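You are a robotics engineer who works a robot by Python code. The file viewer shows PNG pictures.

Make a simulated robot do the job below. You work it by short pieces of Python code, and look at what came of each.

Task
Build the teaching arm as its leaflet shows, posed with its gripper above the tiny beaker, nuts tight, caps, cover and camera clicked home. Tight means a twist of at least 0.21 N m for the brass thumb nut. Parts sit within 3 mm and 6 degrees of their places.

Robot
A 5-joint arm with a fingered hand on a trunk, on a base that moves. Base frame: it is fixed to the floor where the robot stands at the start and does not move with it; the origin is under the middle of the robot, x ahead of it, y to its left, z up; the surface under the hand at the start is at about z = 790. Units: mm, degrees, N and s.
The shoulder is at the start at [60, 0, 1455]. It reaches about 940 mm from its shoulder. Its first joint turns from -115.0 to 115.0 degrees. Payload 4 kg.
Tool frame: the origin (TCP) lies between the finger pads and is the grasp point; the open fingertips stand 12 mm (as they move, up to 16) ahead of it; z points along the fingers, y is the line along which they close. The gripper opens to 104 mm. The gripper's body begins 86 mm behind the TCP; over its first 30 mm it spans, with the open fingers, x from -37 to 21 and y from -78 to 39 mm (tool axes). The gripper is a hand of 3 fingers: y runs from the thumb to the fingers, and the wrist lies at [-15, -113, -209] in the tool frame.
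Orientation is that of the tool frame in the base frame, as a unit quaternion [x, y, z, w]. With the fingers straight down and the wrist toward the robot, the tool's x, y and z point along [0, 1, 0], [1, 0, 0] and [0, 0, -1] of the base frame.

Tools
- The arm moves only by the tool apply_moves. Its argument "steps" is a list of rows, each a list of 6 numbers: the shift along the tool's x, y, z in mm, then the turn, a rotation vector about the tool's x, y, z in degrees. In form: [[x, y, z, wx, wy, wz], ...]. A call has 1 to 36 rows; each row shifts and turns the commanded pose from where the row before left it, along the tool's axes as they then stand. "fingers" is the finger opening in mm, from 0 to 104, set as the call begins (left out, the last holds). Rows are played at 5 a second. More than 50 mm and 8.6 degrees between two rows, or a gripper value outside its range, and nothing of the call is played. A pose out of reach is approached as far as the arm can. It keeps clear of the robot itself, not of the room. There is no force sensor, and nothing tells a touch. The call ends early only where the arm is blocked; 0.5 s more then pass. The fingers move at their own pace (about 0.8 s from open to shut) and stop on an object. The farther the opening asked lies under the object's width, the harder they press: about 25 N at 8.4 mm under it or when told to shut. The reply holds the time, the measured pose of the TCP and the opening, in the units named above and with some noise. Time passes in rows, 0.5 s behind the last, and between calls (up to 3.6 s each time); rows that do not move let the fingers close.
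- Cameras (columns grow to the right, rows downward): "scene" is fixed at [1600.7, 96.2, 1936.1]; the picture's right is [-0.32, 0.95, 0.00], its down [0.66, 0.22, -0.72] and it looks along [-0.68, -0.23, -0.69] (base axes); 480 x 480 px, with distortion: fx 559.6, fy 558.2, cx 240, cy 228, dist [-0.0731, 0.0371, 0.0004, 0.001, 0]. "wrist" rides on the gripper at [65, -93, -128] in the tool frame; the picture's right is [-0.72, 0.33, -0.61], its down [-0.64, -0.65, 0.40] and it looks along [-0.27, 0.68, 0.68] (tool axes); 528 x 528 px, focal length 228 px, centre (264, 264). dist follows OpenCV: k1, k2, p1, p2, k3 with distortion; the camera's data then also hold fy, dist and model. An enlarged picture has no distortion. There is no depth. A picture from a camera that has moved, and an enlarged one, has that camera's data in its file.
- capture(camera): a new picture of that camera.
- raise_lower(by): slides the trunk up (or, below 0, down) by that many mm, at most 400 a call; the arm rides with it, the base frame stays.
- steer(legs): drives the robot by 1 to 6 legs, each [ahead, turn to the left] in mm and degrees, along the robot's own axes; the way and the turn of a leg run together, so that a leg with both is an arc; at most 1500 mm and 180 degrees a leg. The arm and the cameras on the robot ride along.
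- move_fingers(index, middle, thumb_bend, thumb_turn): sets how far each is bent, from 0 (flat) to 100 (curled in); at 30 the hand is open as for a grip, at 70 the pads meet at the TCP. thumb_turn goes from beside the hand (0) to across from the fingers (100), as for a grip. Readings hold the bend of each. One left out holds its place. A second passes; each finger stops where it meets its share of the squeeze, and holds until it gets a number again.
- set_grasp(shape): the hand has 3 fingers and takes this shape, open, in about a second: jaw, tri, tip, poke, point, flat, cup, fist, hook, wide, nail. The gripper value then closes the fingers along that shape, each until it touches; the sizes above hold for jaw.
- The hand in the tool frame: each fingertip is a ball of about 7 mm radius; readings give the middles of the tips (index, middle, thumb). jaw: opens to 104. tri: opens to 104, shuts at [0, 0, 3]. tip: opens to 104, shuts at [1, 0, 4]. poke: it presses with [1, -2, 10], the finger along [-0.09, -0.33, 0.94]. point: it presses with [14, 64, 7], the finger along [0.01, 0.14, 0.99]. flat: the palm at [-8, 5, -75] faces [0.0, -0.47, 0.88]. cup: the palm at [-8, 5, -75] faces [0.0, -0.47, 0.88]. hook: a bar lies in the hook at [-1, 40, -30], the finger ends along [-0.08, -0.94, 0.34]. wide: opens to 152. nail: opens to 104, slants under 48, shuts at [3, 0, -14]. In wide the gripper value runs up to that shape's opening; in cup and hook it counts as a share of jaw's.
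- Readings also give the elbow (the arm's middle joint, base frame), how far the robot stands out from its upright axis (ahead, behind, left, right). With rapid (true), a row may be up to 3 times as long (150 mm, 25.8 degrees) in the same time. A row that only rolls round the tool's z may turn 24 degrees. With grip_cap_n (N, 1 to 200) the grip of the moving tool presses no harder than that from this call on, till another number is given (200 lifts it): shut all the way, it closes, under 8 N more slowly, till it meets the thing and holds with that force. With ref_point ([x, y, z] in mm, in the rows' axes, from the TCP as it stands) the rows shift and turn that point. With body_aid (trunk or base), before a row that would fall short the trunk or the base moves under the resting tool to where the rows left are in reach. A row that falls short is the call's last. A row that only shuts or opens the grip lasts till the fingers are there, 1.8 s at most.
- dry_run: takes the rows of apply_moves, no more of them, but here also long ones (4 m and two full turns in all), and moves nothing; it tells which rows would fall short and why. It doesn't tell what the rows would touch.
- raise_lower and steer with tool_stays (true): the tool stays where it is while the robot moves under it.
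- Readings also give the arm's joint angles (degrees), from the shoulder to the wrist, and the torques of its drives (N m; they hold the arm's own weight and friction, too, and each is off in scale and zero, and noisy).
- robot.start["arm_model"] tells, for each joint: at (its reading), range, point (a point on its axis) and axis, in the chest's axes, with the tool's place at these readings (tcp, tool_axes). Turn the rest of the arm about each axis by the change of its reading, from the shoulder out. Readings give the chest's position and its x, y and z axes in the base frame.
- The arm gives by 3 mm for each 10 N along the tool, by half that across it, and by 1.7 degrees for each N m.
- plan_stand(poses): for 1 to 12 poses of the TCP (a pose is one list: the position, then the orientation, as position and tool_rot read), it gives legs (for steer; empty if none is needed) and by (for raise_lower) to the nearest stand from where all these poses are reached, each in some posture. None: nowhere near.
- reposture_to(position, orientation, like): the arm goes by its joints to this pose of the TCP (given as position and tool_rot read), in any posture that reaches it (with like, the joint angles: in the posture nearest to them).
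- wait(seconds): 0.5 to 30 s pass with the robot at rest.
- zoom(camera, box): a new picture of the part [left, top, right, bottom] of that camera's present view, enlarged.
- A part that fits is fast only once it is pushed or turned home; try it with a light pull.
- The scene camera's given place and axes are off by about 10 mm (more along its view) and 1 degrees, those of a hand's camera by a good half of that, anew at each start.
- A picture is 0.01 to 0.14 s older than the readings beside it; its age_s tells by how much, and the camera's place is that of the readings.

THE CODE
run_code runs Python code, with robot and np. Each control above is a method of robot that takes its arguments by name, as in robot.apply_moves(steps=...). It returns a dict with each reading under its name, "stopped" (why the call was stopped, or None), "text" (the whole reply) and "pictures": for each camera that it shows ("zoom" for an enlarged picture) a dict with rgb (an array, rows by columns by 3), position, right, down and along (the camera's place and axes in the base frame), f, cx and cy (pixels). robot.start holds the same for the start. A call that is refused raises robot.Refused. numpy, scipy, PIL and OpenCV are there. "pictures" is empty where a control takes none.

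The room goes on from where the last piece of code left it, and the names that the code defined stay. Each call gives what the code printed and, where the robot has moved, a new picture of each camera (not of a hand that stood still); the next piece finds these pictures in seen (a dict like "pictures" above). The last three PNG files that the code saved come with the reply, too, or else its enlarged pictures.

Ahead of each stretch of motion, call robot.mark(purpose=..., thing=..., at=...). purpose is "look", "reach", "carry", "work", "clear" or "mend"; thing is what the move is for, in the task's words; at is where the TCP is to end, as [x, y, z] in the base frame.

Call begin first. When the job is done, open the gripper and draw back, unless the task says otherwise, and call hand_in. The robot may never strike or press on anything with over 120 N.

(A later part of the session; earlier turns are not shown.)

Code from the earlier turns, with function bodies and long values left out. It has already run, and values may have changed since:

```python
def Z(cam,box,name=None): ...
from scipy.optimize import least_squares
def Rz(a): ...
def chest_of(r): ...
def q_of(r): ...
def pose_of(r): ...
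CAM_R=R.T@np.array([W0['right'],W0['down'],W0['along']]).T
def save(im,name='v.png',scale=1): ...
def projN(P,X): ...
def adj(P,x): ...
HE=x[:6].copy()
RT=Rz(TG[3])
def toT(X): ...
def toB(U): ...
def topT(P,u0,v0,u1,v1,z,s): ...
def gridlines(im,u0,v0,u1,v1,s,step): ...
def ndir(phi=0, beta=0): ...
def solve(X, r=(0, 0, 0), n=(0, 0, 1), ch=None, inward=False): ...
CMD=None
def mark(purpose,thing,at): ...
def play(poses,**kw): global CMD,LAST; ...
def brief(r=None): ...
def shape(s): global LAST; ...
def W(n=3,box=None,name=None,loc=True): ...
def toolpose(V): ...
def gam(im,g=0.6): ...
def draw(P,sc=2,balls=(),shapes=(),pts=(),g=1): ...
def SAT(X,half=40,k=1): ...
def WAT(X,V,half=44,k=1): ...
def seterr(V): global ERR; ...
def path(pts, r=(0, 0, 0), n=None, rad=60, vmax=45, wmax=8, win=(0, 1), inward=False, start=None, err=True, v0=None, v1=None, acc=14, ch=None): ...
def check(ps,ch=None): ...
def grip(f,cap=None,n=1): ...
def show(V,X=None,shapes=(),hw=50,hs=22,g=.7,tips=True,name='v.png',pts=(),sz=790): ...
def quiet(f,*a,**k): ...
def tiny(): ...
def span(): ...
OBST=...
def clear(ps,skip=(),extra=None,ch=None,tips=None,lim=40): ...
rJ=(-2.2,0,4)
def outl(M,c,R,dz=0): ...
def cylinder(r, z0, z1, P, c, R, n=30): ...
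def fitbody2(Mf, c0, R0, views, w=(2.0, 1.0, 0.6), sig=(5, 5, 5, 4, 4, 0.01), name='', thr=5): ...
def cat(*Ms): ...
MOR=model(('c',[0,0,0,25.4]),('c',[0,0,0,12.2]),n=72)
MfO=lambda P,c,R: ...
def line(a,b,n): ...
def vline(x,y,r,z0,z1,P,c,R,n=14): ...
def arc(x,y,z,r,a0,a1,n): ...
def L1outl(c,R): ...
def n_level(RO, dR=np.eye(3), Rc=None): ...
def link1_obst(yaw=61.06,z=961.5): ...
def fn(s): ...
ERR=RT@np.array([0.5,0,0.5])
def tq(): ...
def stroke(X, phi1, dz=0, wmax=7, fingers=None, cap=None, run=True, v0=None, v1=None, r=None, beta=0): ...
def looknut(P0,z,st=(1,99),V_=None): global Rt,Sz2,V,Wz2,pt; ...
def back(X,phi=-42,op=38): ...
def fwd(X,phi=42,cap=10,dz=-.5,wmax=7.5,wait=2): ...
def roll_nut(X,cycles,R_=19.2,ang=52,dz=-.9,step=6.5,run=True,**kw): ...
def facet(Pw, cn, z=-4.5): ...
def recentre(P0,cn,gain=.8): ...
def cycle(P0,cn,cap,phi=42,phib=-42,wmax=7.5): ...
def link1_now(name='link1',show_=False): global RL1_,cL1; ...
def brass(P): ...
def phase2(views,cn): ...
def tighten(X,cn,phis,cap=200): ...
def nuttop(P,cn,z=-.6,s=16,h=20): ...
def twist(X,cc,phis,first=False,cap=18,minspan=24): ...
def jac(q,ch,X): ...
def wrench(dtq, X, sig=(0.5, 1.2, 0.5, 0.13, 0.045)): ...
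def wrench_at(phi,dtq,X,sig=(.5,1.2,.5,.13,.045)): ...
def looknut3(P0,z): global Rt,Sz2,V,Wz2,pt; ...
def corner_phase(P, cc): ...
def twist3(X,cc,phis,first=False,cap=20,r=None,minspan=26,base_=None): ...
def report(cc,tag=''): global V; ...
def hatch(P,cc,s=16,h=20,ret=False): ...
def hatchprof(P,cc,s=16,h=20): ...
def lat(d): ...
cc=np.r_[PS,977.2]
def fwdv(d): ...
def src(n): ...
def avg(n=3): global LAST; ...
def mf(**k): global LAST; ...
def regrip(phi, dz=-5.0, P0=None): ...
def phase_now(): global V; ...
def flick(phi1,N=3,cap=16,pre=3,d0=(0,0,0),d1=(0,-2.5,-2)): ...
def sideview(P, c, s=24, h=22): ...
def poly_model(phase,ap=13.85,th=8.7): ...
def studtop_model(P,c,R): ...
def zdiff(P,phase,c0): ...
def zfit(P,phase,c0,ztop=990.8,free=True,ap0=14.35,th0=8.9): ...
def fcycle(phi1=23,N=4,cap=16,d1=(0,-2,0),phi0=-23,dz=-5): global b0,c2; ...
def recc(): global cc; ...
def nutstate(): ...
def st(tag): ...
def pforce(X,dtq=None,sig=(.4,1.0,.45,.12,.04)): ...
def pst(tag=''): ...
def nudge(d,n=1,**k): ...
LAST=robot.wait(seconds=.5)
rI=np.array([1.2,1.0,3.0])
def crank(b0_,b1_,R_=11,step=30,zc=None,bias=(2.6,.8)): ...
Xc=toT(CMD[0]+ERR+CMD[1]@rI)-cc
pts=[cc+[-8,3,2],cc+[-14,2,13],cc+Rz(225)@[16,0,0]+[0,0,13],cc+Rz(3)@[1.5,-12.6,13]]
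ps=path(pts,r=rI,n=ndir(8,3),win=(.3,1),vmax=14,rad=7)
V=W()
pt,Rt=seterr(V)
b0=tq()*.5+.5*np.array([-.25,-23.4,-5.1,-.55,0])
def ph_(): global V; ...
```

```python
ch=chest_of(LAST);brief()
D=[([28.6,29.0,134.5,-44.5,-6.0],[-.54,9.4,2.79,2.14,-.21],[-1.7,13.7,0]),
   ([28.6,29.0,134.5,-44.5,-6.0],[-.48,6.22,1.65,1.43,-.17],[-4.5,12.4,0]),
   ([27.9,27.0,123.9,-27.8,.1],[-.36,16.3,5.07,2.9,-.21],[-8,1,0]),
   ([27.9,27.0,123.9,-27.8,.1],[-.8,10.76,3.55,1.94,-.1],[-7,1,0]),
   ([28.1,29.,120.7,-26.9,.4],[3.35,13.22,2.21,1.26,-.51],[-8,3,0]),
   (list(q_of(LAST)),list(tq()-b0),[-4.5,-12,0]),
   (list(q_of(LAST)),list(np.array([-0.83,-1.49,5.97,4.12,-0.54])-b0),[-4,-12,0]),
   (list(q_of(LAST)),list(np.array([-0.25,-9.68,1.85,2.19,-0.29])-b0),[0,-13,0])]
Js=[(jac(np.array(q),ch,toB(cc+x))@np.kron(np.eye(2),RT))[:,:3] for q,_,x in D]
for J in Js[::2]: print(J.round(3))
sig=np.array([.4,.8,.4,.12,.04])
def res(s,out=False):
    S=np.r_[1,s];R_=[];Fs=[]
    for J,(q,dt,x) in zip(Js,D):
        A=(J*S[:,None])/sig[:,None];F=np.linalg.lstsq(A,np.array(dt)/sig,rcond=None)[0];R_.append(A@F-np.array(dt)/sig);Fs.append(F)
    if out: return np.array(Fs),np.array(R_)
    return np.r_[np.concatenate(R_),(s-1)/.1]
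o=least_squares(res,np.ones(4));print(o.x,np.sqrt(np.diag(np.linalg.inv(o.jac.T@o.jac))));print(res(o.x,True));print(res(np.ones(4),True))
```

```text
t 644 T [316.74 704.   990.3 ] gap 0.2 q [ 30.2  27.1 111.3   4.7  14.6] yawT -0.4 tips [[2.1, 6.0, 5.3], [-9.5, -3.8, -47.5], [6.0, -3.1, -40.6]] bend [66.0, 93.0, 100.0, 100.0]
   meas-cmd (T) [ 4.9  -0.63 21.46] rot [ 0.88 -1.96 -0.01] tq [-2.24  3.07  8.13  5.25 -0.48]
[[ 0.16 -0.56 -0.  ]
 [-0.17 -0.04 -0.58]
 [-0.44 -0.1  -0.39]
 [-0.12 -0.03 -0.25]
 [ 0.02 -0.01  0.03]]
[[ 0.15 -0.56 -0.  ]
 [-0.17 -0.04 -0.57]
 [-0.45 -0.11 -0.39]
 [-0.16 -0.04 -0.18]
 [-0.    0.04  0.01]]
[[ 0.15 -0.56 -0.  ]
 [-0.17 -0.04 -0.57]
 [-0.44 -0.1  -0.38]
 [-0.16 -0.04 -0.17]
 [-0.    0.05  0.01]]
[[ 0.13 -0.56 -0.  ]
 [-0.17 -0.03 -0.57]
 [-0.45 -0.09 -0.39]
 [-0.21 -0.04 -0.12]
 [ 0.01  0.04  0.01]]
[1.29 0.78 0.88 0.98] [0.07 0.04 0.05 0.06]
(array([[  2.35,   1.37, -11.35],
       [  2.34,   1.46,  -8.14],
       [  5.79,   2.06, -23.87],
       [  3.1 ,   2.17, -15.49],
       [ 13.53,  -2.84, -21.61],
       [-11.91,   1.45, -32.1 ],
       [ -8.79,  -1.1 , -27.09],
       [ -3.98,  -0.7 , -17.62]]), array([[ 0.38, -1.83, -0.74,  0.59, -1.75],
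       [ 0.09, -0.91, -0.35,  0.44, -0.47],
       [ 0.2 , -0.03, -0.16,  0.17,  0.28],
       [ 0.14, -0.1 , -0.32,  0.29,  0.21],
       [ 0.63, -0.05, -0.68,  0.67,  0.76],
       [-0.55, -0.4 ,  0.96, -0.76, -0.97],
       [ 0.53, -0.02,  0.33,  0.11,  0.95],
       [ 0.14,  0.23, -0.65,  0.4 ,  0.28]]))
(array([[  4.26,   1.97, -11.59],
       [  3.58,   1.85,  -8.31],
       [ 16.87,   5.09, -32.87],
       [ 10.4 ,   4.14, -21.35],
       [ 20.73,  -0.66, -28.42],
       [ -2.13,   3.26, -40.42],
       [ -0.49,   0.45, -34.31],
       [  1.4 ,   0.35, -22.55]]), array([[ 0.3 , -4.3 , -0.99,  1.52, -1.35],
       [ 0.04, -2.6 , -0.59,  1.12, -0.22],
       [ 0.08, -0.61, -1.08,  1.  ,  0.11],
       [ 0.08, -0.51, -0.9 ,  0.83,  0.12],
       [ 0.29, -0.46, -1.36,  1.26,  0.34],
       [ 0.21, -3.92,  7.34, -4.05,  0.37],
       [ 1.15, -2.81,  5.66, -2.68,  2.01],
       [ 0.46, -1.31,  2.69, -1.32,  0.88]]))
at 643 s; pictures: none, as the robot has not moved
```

```python
SC=np.r_[1,o.x]
def pforce(X,dtq=None,sig=(.4,.8,.4,.12,.04)):
    dtq=tq()-b0 if dtq is None else dtq
    J=(jac(q_of(LAST),chest_of(LAST),toB(X))@np.kron(np.eye(2),RT))[:,:3]*SC[:,None];Wt=np.diag(1/np.array(sig));A=Wt@J;C=np.linalg.inv(A.T@A)
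    F=C@A.T@Wt@dtq;return F,A@F-Wt@dtq
def lean(d,dphi=0,dbeta=0,r=None):
    r=rI if r is None else r
    n0=CMD[1].T@[0,0,-1.];phi0=np.degrees(np.arctan2(-n0[0],n0[2]));be=np.degrees(np.arcsin(n0[1]))
    return play([CMD,solve(CMD[0]+CMD[1]@r+RT@np.array(d,float),r,ndir(phi0+dphi,be+dbeta))])
for k in range(3):
    lean([-2.2,.3,0],0,4,r=np.array([2,7,13.]));F,t=pst(k)
    print('     phase',ph_(),'true tip',toT(toolpose(V)[0]+toolpose(V)[1]@np.array(LAST['fingertips'][0]))-cc,'defl',(pose_of(LAST)[0]-CMD[0])@RT-[-2.7,1.1,5.4])
    if F[0]<-22 or F[2]<-50 or np.hypot(*t[:2])>14.5 or t[2]<3 or t[0]<-9: break
show(V,cc+[0,0,4],hw=60,hs=22)
```

```text
0 tip r 12.9 b -107 z 7.2 F [-18.2   3.2 -29.5] +- [-1.1 -0.3  0.2 -0.7 -2.1] Mz -0.236 [2.1, 6.0, 5.3] [66.0, 93.0, 100.0, 100.0] tq [-3.81  2.4   9.59  5.85 -0.41]
     phase 25.0 true tip [ -5.42 -11.81   7.91] defl [12.17 -2.53 15.35]
1 tip r 28.6 b -161 z -0.8 F [-0.1 -1.  -0.2] +- [ 1.  -0.2  0.9  0.2  1.8] Mz 0.025 [2.0, -4.1, 1.6] [72.0, 93.0, 100.0, 100.0] tq [  0.04 -23.11  -5.41  -0.47  -0.1 ]
     phase 23.0 true tip [-27.79  -9.34  -1.68] defl [0.14 0.3  2.01]
at 645 s; pictures: scene, wrist, v.png
```

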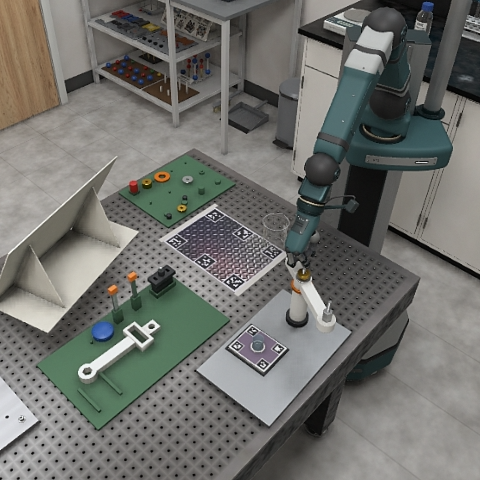

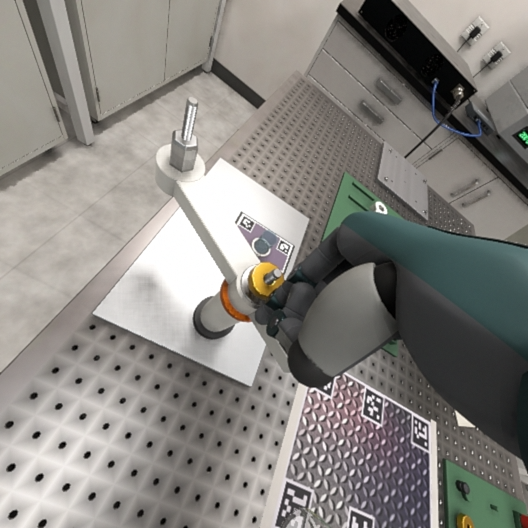

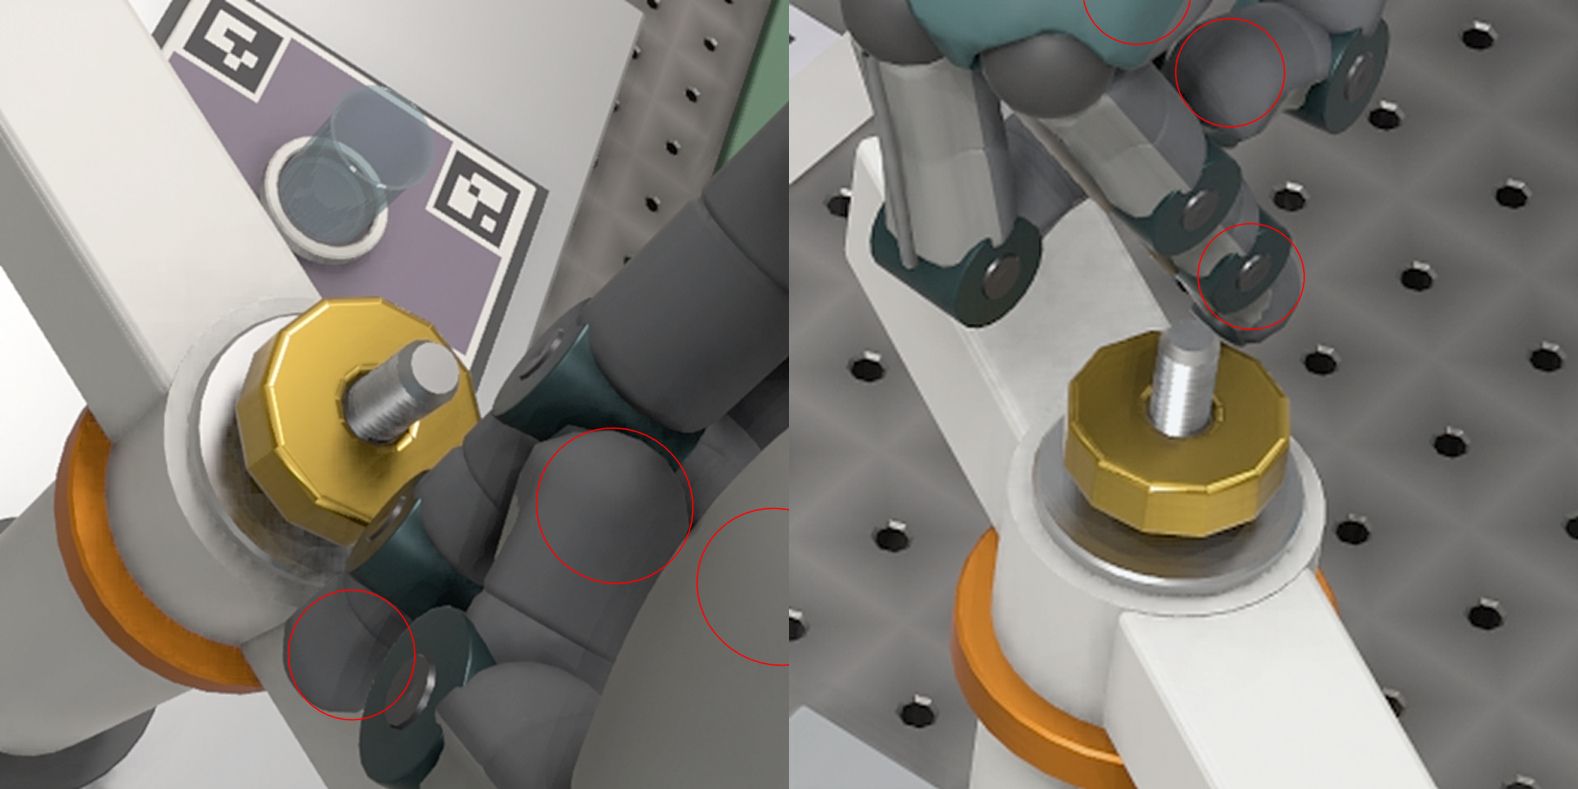

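```python
PO=tuple(cc[:2]);link1_obst(60,960.4);OBST['tube']=(*PO,803,930,21);OBST['ring']=(*PO,930,938,26);OBST['w1']=(*PO,960,977,17.6)
OR=np.array([168.1,24.2,805.1])
X=toT(CMD[0]+ERR+CMD[1]@rJ);print(X)
ps=path([X+[-14,-4,40],[235,560,1030],OR+[0,30,110],OR+[0,0,62]],r=rJ,n=ndir(0,0),win=(.05,.6),rad=70,vmax=48)
clear(ps,lim=35);check(ps)
mark('reach','orange ring',ps[-1][0]+ERR)
play(ps);shape('jaw');brief()
V=W();pt,Rt=seterr(V)
c,R=fitbody2(MfO,OR,np.eye(3),[WAT(toB(OR),V,50,2),SAT(toB(OR),16,2)],w=(2.5,1.5,1,.5),sig=(3,3,1,.5,.5,.01),name='ring')
show(V,OR,shapes=outl(MOR,c,R),hw=90,hs=30)
```

```text
[304.82 702.97 970.35]
clear {'post': (13, 0, 10), 'stud': (-2, 0, 13), 'ring': (27, 0, 10), 'w1': (2, 0, 10), 'L1_-60': (22, 0, 10), 'L1_-45': (11, 0, 10), 'L1_-30': (6, 0, 10), 'L1_-15': (6, 0, 10), 'L1_0': (11, 0, 10), 'L1_15': (21, 0, 10), 'L1_30': (32, 0, 13), 'L1hub': (7, 0, 10), 'L1pin': (27, 1, 10)}
rows 20 q range [30.11 12.94 82.3  -1.97  0.  ] [ 95.82  55.44 126.61  19.45  17.53] ok
t 650 T [171.54  26.14 870.6 ] gap 91.6 q [95.9 54.8 82.8  5.5 -0.1] yawT -54.4 tips [[6.3, 57.9, 3.0], [-10.6, 53.1, 4.2], [-0.2, -56.7, 2.1]] bend [32.0, 35.0, 36.0, 98.0]
   meas-cmd (T) [-1.8  -0.19  4.44] rot [ 0.   -0.   -0.03] tq [  0.19 -30.21  -5.34  -0.65   0.05]
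locate n 24 rms 0.36 shift(T) [ 0.88 -0.05  0.61] rot [ 0.01 -0.12  0.03]
true T [171.42  27.37 870.11] ERR(T) [-1.91  1.05  3.96] rot err(T) [ 0.19  0.01 -0.05]
ring c [168.19  24.32 805.42] yaw -0.00 tilt(u,v) [0.72 0.6 ] inl 166 / 277 med 0.19
at 656 s; pictures: scene, wrist, v.png
```

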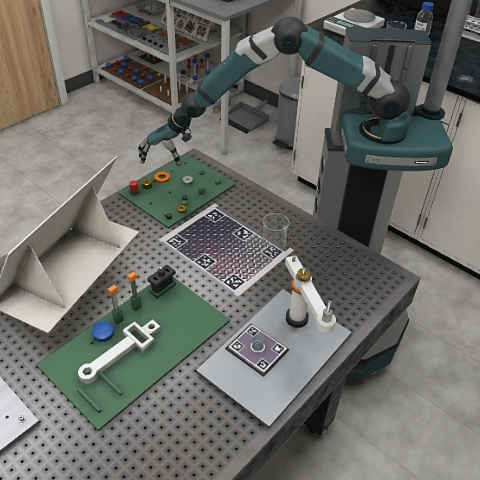

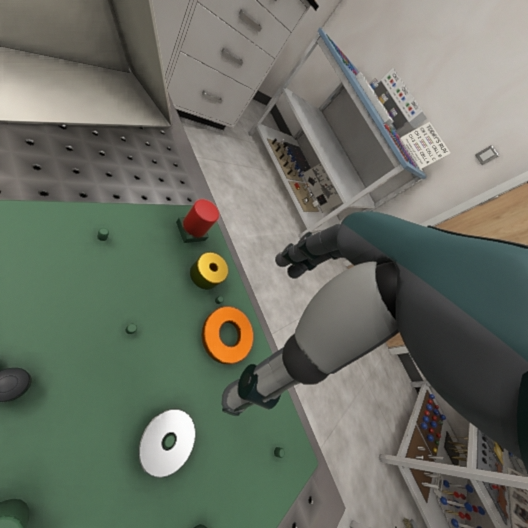

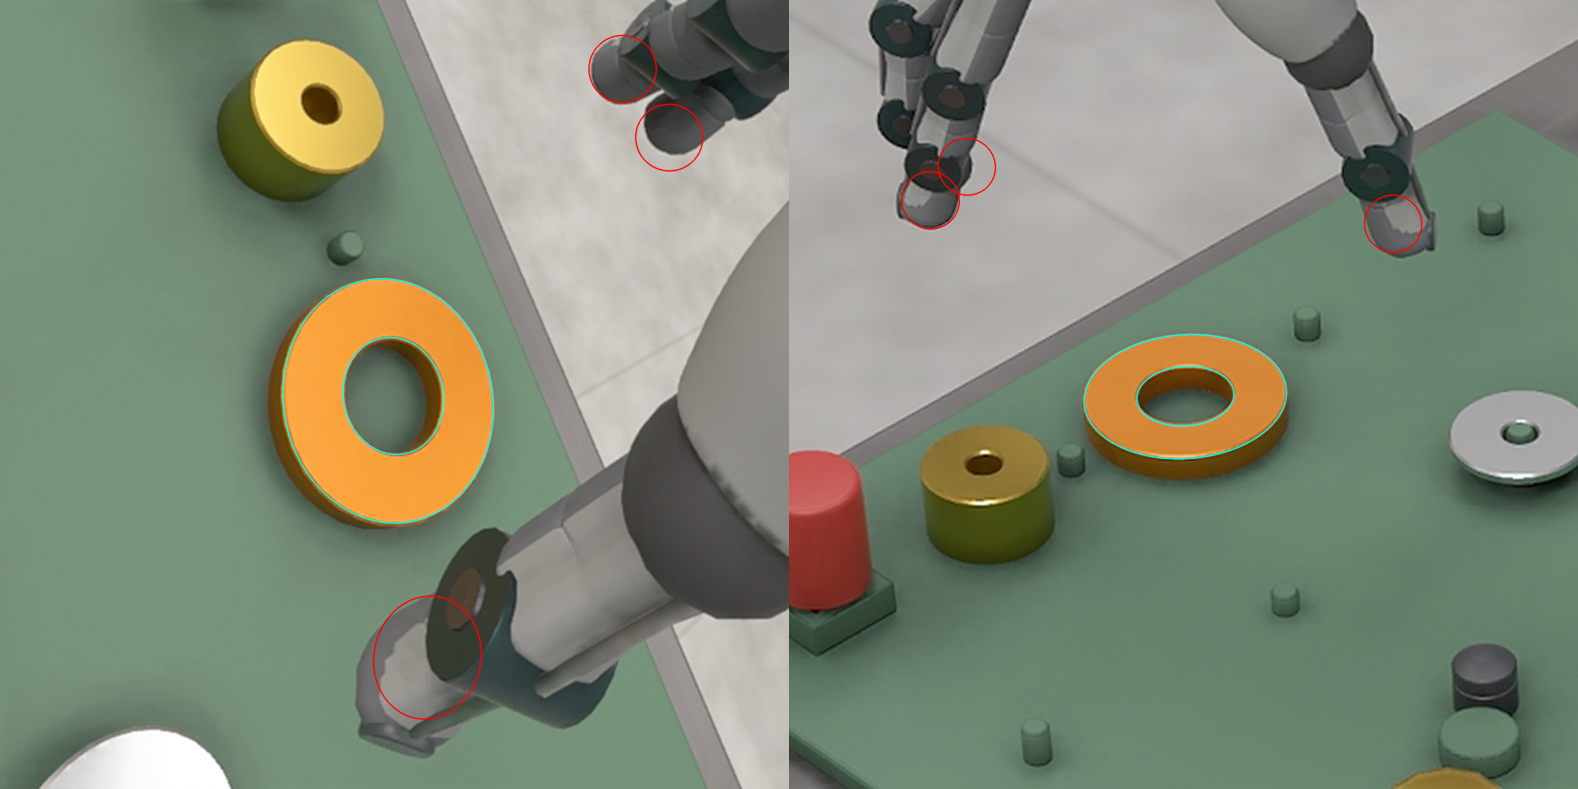

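```python
OR=c.copy()
Sp=SAT(toB([420,715,803]),92,2)
im=gridlines(gam(topT(Sp,260,590,600,850,803,4),.8).copy(),260,590,600,850,4,20);save(im,'plate.png')
Sz=SAT(toB(np.r_[PO,961]+Rz(61)@[30,0,0]),48,3)
def MfL(P,c,R): return cat(arc(129.3,0,0,21,-130,130,40),vline(129.3,0,3.9,34,54,P,c,R),vline(129.3,0,21,-21,-2,P,c,R,10),line([42,13.6,-.4],[108,13.6,-.4],30),line([-42,13.6,-.4],[-72,13.6,-.4],20),line([-74.2,-12,-.4],[-74.2,12,-.4],12),arc(129.3,0,57.8,3.0,0,360,16),arc(-57.7,0,15.8,3,0,360,12),arc(0,0,30.4,2.9,0,360,16),vline(0,0,3.9,19,27,P,c,R))
cL1,RL1_=fitbody2(MfL,np.r_[PO,960.4],Rz(60),[Sz],sig=(.3,.3,.1,1,1,3),name='link1',w=(4,3,2,1,.6))
print('elbow',cL1+RL1_@[129.3,0,0],'tail',cL1+RL1_@[-57.7,0,0])
save(draw(Sz,2.5,(),L1outl(cL1,RL1_),g=.8),'l1.png')
```

```text
link1 c [328.92 716.54 960.39] yaw 61.23 tilt(u,v) [-0.31  0.12] inl 146 / 199 med 0.12
elbow [391.14 829.88 960.49] tail [301.15 665.96 960.34]
at 660 s; pictures: plate.png, l1.png
```

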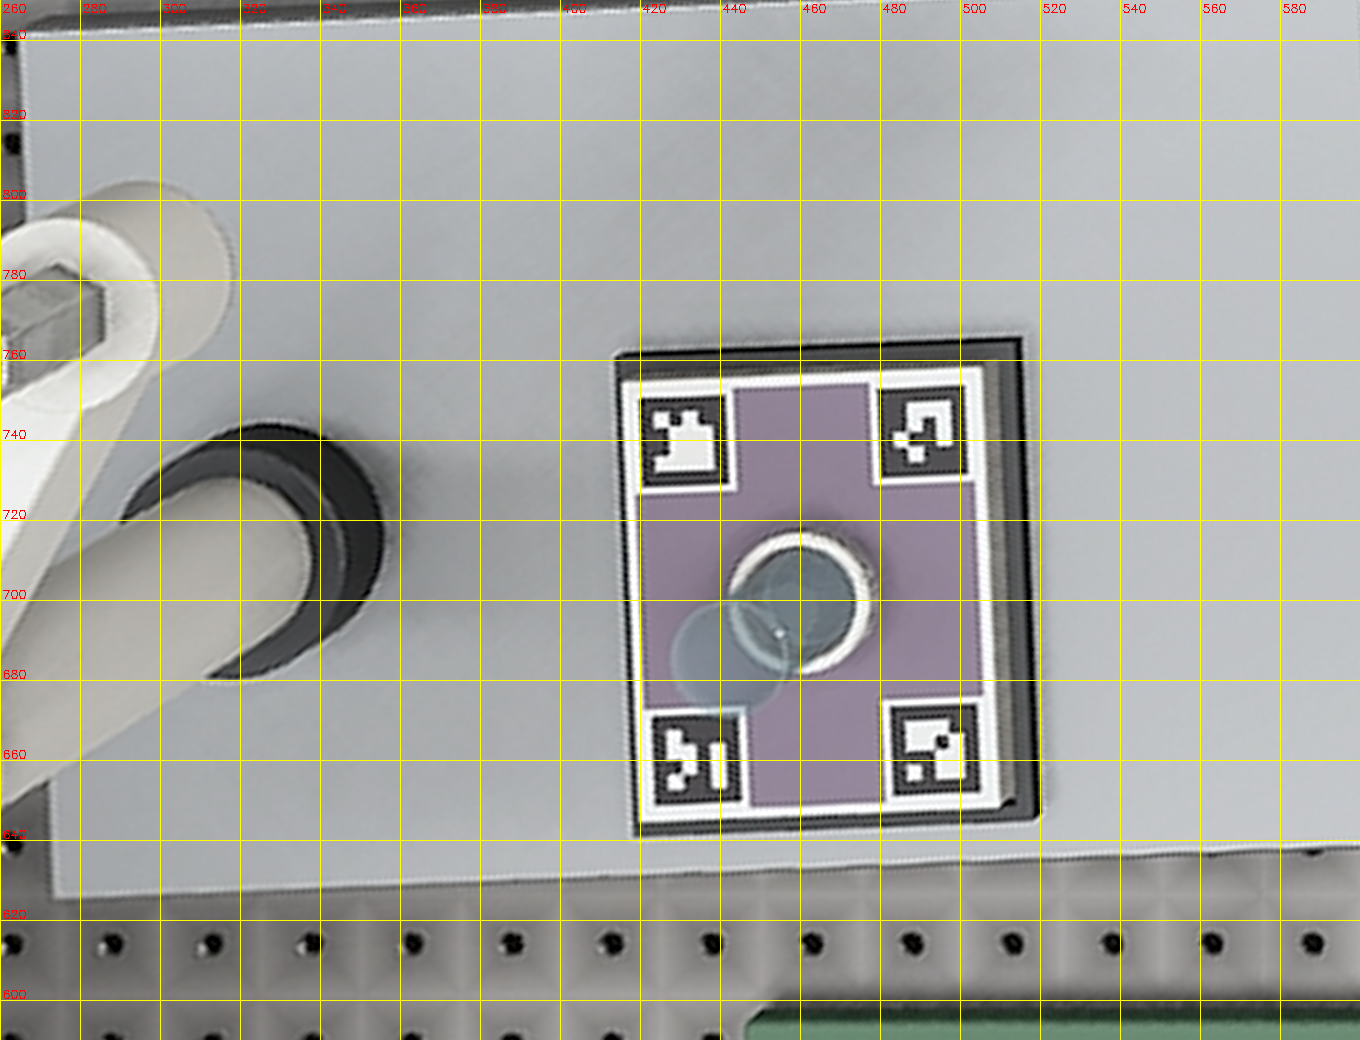

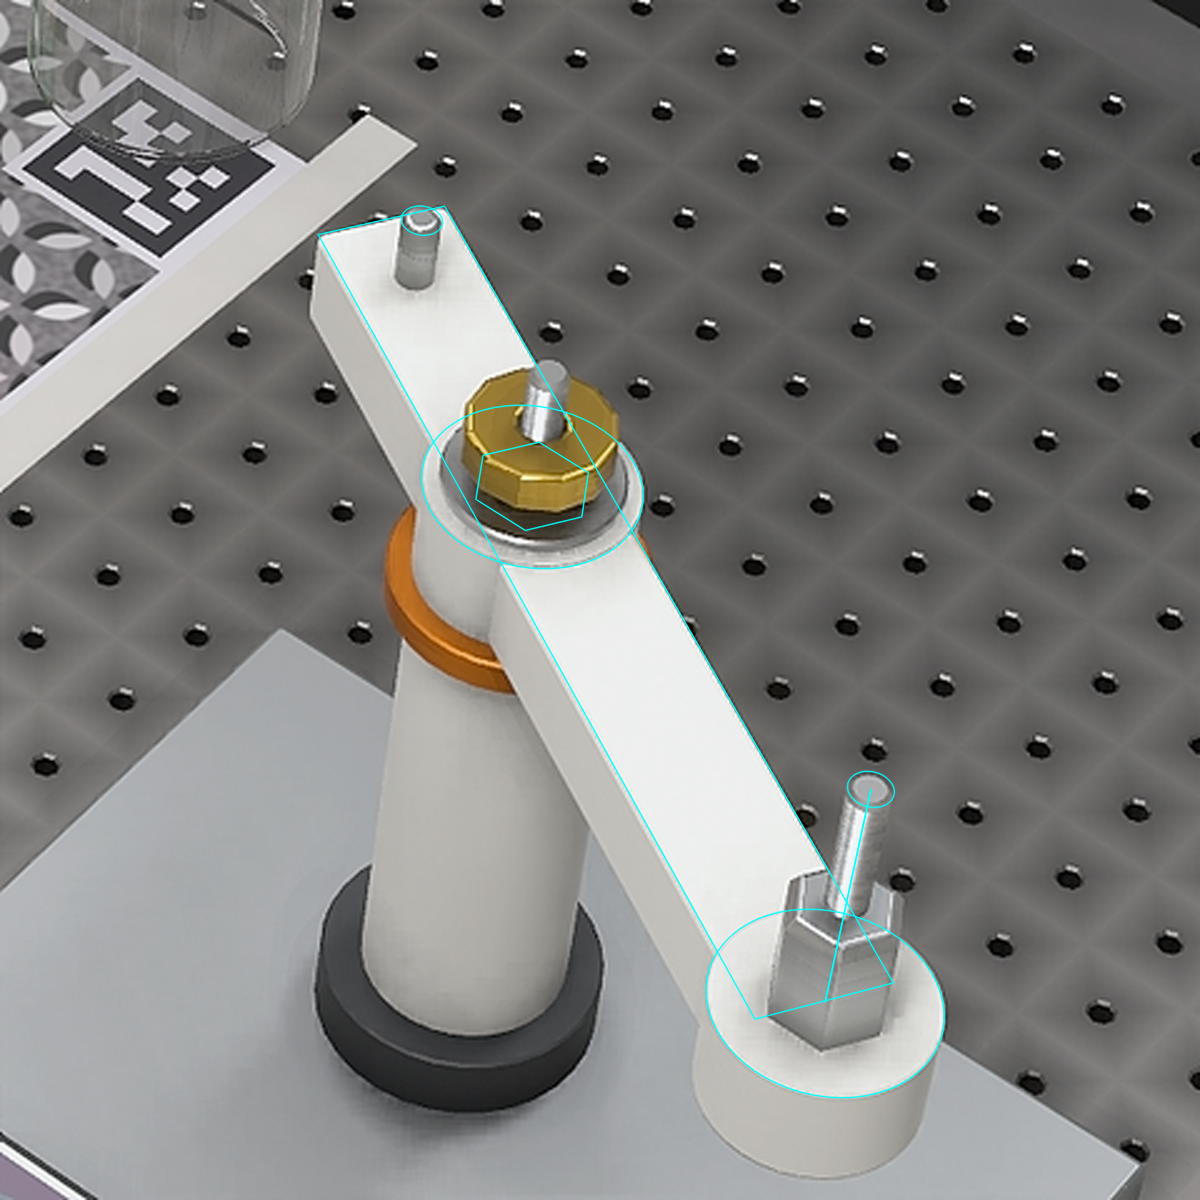

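```python
OFFM=toT(pt)-toT(pose_of(LAST)[0]);print(OFFM)
rR=np.array([-2.4,-.3,3.6])
ps=path([np.r_[OR[:2],830],np.r_[OR[:2],805.6]],r=rR,n=ndir(0,-1),vmax=22,v1=3)
mark('reach','orange ring',ps[-1][0]+ERR)
play(ps,fingers=62);brief()
V=W(loc=False);V['position']=V['position']+RT@[.88,-.05,.6]
Wz=WAT(toB(OR),V,80,1)
c,R=fitbody2(MfO,OR,np.eye(3),[Wz],w=(2.5,1.5,1,.5),sig=(3,3,3,.01,.01,.01),name='ring (wrist only)')
V['position']=V['position']+RT@(OR-c);pt,Rt=seterr(V)
print([toT(pt+Rt@np.array(t))-OR for t in LAST['fingertips']])
show(V,OR,shapes=outl(MOR,OR,np.eye(3)),hw=90,hs=24)
```

```text
[-0.12  1.24 -0.49]
t 661 T [171.51  23.94 810.4 ] gap 61.9 q [96.1 62.3 80.   0.  -0.1] yawT -54.7 tips [[5.9, 38.2, 3.9], [-11.1, 39.7, 3.8], [0.4, -38.7, 3.3]] bend [46.0, 46.0, 46.0, 99.0]
   meas-cmd (T) [-0.69 -0.53  5.15] rot [ 0.22  0.24 -0.1 ] tq [ -0.35 -27.68  -3.98  -0.3   -0.02]
ring (wrist only) c [168.57  22.92 806.32] yaw 0.00 tilt(u,v) [-0.  0.] inl 76 / 89 med 0.08
true T [170.79  24.62 810.65] ERR(T) [-1.41  0.15  5.4 ] rot err(T) [0.24 0.09 0.  ]
[array([ 29.58, -27.45,   1.85]), array([ 16.6 , -38.52,   1.95]), array([-19.48,  32.03,   1.43])]
at 661 s; pictures: scene, wrist, v.png
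```

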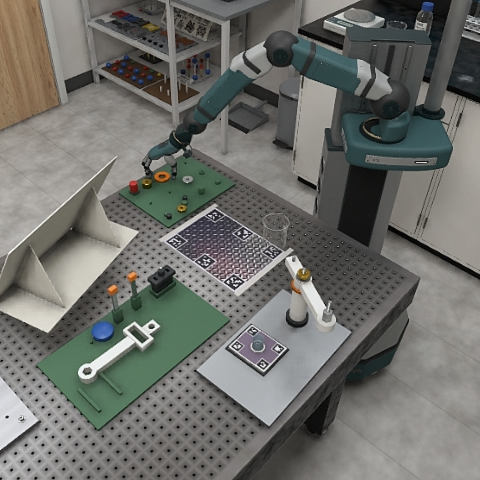

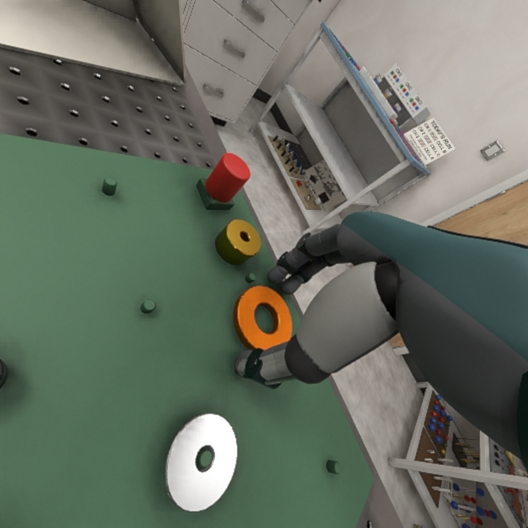

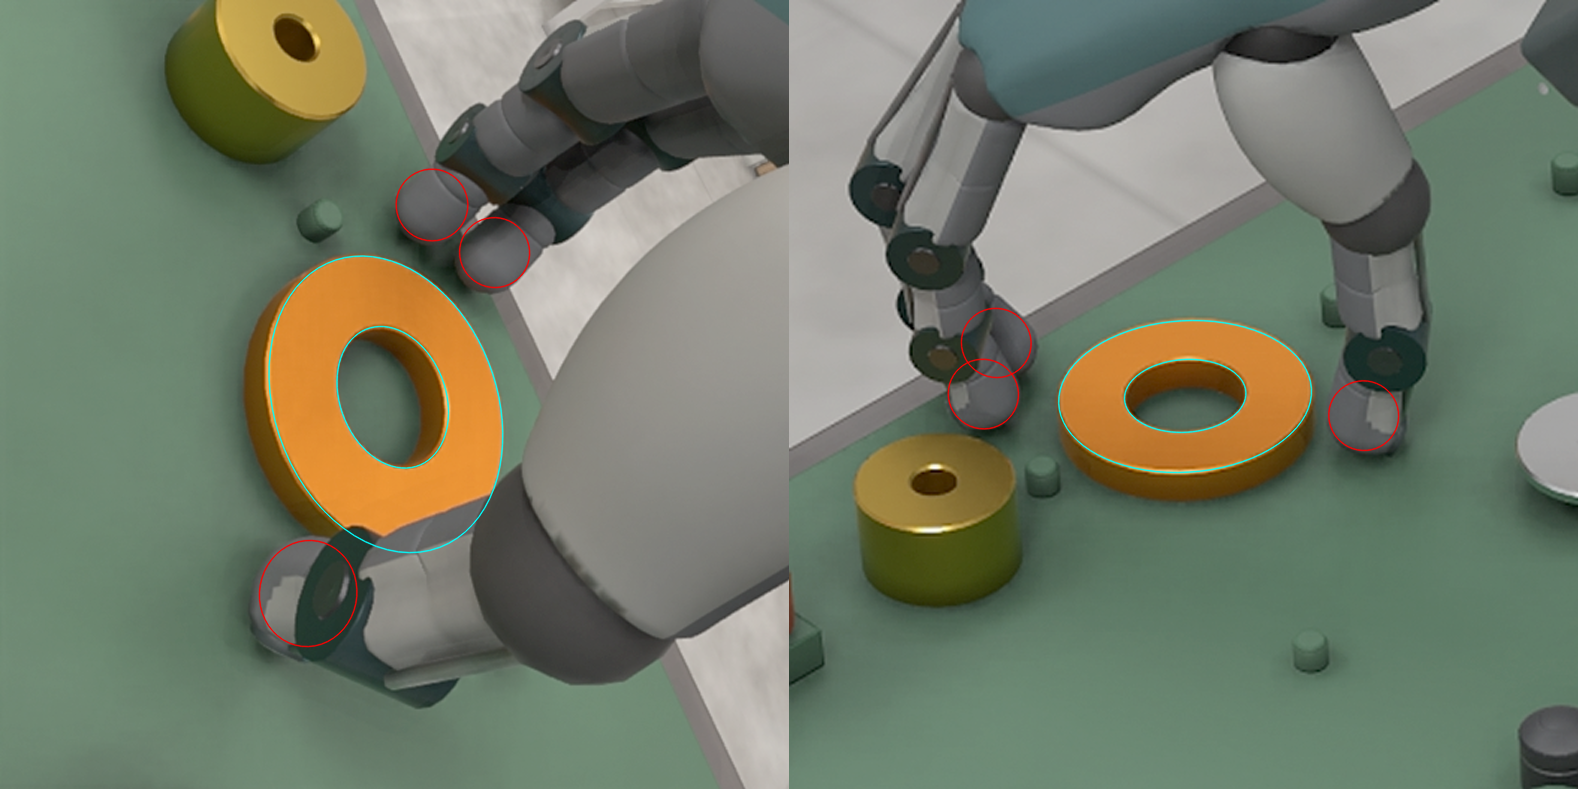

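```python
z0=toT(pose_of(LAST)[0]);nudge([-1.7,.6,-2.6],1);brief();print(toT(pose_of(LAST)[0])-z0)
V=W(loc=False);V['position']=V['position']+RT@[.5,1.3,-.3]
Wz=WAT(toB(OR),V,80,1)
c,R=fitbody2(MfO,OR,np.eye(3),[Wz],w=(2.5,1.5,1,.5),sig=(3,3,3,.01,.01,.01),name='ring (wrist only)')
V['position']=V['position']+RT@(OR-c);pt,Rt=seterr(V)
print([toT(pt+Rt@np.array(t))-OR for t in LAST['fingertips']])
show(V,OR,shapes=outl(MOR,OR,np.eye(3)),hw=90,hs=24)
```

```text
t 662 T [170.05  24.29 809.7 ] gap 61.4 q [96.1 62.3 80.1  0.1 -0.1] yawT -54.7 tips [[5.9, 38.2, 3.9], [-11.1, 39.7, 3.8], [0.6, -38.1, 3.0]] bend [46.0, 46.0, 47.0, 100.0]
   meas-cmd (T) [-0.45 -0.78  7.05] rot [ 0.32  0.3  -0.1 ] tq [ -0.13 -24.39  -2.17   0.25  -0.08]
[-1.46  0.35 -0.7 ]
ring (wrist only) c [167.9   24.27 803.8 ] yaw 0.00 tilt(u,v) [-0. -0.] inl 78 / 90 med 0.08
true T [170.13  25.02 810.21] ERR(T) [-0.37 -0.05  7.56] rot err(T) [ 0.32  0.13 -0.06]
[array([ 28.89, -27.07,   1.34]), array([ 15.89, -38.13,   1.44]), array([-19.6 ,  32.09,   1.35])]
at 662 s; pictures: scene, wrist, v.png
```

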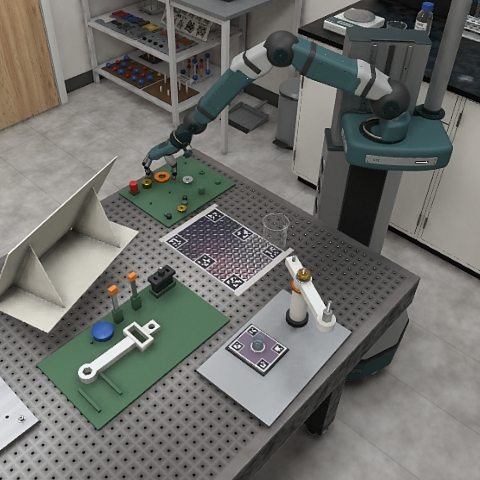

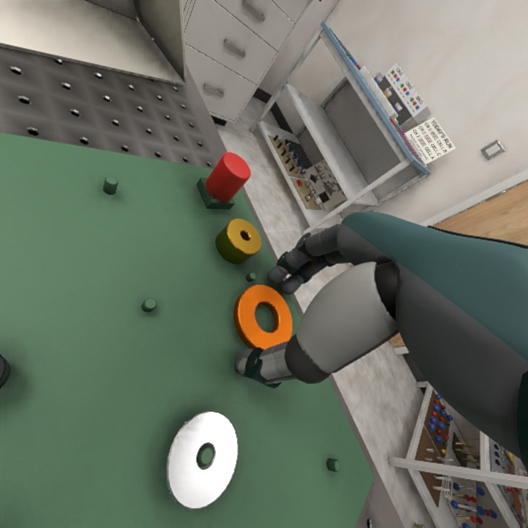

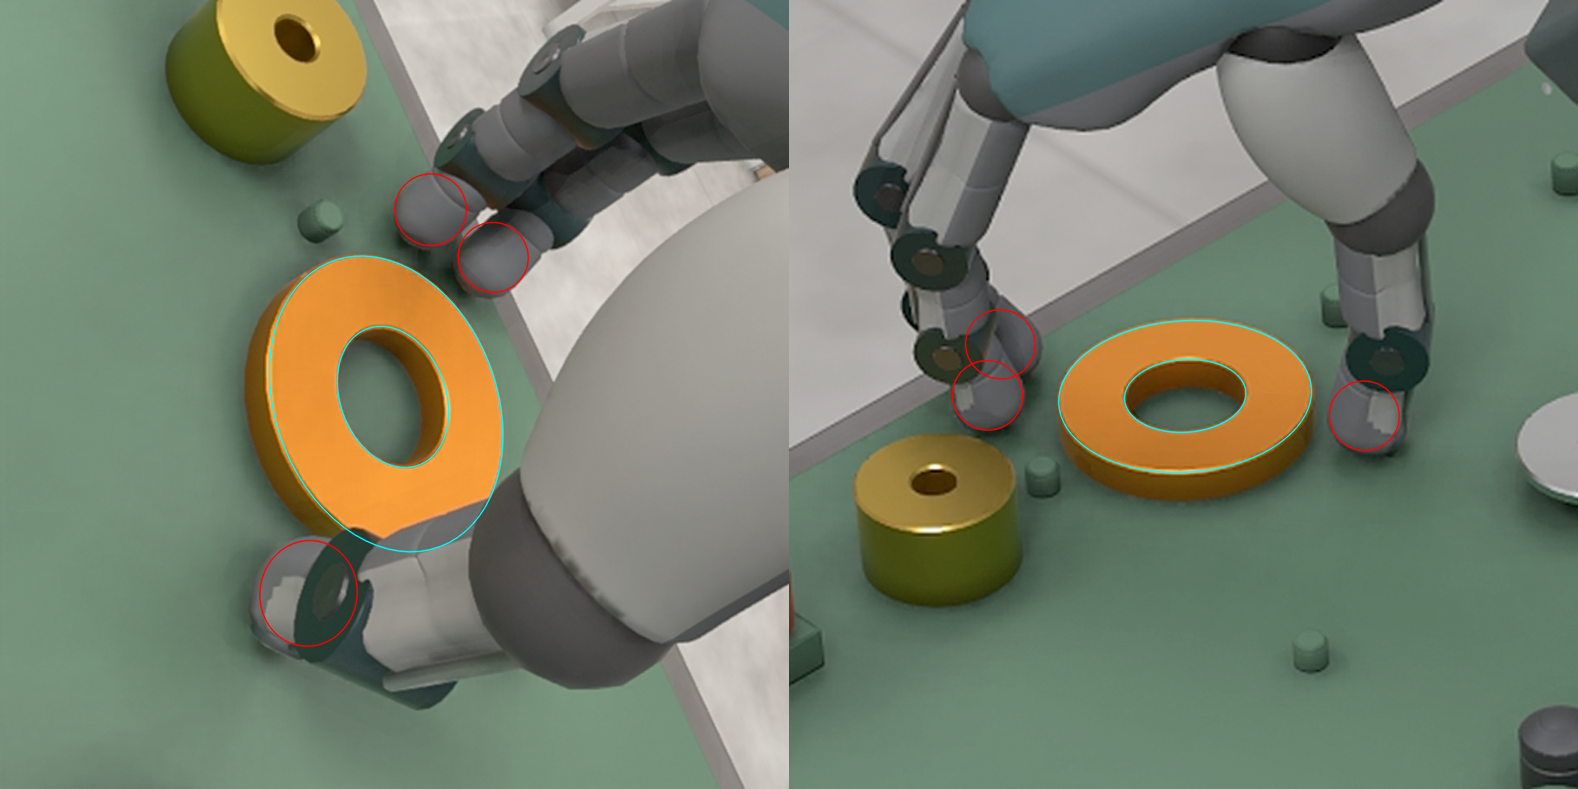

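```python
EL=np.array([391.14,829.88,960.45]);link1_obst(61.23,960.4)
def Wq(X,half=50,sh=(-2,-2,-1)):
    p,R=pose_of(LAST);cam=dict(position=p+R@np.array([65,-93,-128.]),f=227.8,cx=264,cy=264);Rc=R@CAM_R;cam['right'],cam['down'],cam['along']=Rc.T
    c=np.clip(projN(adj(cam,HE),toB(np.array(X)-sh))[0],half,528-half)
    P=adj(Z('wrist',[float(v) for v in (c[0]-half,c[1]-half,c[0]+half,c[1]+half)]),HE);P['position']=P['position']+RT@np.array(sh,float);return P
def MfE(P,c,R): return cat(cylinder(3.9,44,55,P,c,R,14),arc(0,0,57.8,2.9,0,350,24))
def MfE2(P,c,R):
    o=R.T@(toT(P['position'])-c);a=np.degrees(np.arctan2(o[1],o[0]))
    return cat(cylinder(3.9,44,55,P,c,R,14),arc(0,0,57.8,2.9,0,350,24),arc(0,0,-.3,20.8,a-60,a+60,20),cylinder(21,-20,-3,P,c,R,8))
def anchor(P,Mf,c0,R0=np.eye(3),w=(3,1.5,.8),sig=2.5):
    c,_=fitbody2(Mf,c0,R0,[P],w=w,sig=(sig,sig,sig*.6,.01,.01,.01),name='anchor',thr=3);P['position']=P['position']+RT@(c0-c);return P
rO=rR+[0,0,1.35];nO=ndir(0,-1);E0=ERR.copy()
ERRtray=RT@np.array([-1.2,.3,4.6]);ERRel=RT@np.array([-3.5,-1,4.5])
X0=toT(CMD[0]+CMD[1]@rO)
hov=EL+[0,0,28+8.2+5]
up=(CMD[0]+[0,0,2.2],CMD[1])
ps=path([X0+[0,0,26],X0+[25,110,95],toT(toB(EL+[-22,-80,92])-ERRel),toT(toB(EL+[0,0,84])-ERRel),toT(toB(hov)-ERRel)],r=rO,n=nO,rad=45,vmax=49,err=False,start=up,acc=20,v0=7,v1=8)
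ERR=ERRel;clear(ps,lim=30,extra=[[rO[0]+25*np.cos(a),25*np.sin(a),9,5] for a in np.arange(0,6.2,.5)],tips=[[6,32,4],[-11,32,4],[0,-32,3]]);check(ps);ERR=E0
print([toT(p+ERRel+R@rO).round() for p,R in ps][-8:])
tiny()
```

```text
clear {'wA': (20, 0, 17), 'cw': (20, 2, 10), 'orA': (-9, 0, 36), 'L1hex': (11, 22, 45), 'L1stud': (13, 20, 36)}
rows 22 q range [20.03 23.27 80.03 -4.99 -0.08] [ 96.06  62.92 118.9   20.1    0.02] ok
[array([ 327.,  606., 1016.]), array([ 341.,  652., 1028.]), array([ 354.,  697., 1039.]), array([ 367.,  743., 1048.]), array([ 380.,  789., 1048.]), array([ 390.,  825., 1030.]), array([ 391.,  830., 1011.]), array([ 391.,  830., 1002.])]
at 662 s; pictures: none.png
```

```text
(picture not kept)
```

```python
ps=path([X0+[0,0,26],X0+[25,110,95],toT(toB(EL+[-22,-80,100])-ERRel),toT(toB(EL+[0,0,96])-ERRel),toT(toB(hov)-ERRel)],r=rO,n=nO,rad=35,vmax=49,err=False,start=up,acc=16,v0=7,v1=8)
print([toT(p+ERRel+R@rO).round() for p,R in ps][-7:])
mark('carry','orange ring',toB(EL+[0,0,12]))
play([CMD,up,up,up],fingers=0,grip_cap_n=4.5);print('span',span(),LAST['clock'])
if span()>66: grip(0,n=2);print('span',span(),LAST['clock'])
assert 56<span()<66
s0=span()
play(ps);print('span',span(),LAST['clock'],LAST['fingertips'])
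Wz=Wq(hov+[0,0,4],80);Sz=SAT(toB(hov+[0,0,-5]),22,1)
if span()>s0-8:
    anchor(Wz,MfE,EL)
    p,R=pose_of(LAST);c0=toT(p+R@rO)+[-1.5,-1.5,-2]
    c,Rr=fitbody2(MfO,c0,np.eye(3),[Wz,Sz],w=(3.5,2,1,.5),sig=(4,4,4,6,6,.01),name='ring')
    d=EL[:2]-(c-Rr[:,2]*8)[:2];print('d',d)
    if np.linalg.norm(d)<5 and np.degrees(np.arccos(Rr[2,2]))<9:
        n1=n_level(np.eye(3)*0+CMD[1].T@RT@Rr) if np.degrees(np.arccos(Rr[2,2]))>2 else nO
        Xc=toT(CMD[0]+CMD[1]@rO);d=EL[:2]-c[:2] if n1 is not nO else d;drop=c[2]-(EL[2]+8.2)-2.5
        ps=[CMD]+[solve(toB(Xc+[d[0],d[1],z]),rO,n1) for z in (0,-2,-6,-11,-18,-drop+5,-drop)]
        play(ps);print('down',span(),LAST['clock'],tq())
save(np.hstack([draw(Wz,1.5,(),outl(MOR,c,Rr),g=.8)[:790,:790],draw(Sz,1.65,(),outl(MOR,c,Rr),g=.8)[:790,:790]]),'hov.png')
Wz=Wq(EL+[0,0,25],80);Sz=SAT(toB(EL+[0,0,20]),24,1)
save(np.hstack([draw(Wz,1.5,g=.8)[:790,:790],draw(Sz,1.65,g=.8)[:790,:790]]))
```

```text
[array([ 348.,  676., 1041.]), array([ 361.,  721., 1053.]), array([ 374.,  766., 1059.]), array([ 386.,  812., 1055.]), array([ 391.,  830., 1027.]), array([ 391.,  830., 1011.]), array([ 391.,  830., 1002.])]
span 61.8 662.7
span 57.8 667.8 [[6.6, 22.4, 4.0], [-10.9, 23.7, 3.8], [0.7, -35.4, 2.8]]
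anchor c [390.61 830.03 960.52] yaw 0.00 tilt(u,v) [-0.  0.] inl 46 / 49 med 0.08
ring c [388.19 829.75 999.2 ] yaw -0.12 tilt(u,v) [2.72 5.06] inl 70 / 110 med 0.19
d [3.33 0.83]
down 43.099999999999994 669.6 [  0.39 -18.73  -3.5   -0.05  -0.08]
at 670 s; pictures: scene, wrist, hov.png, v.png
```

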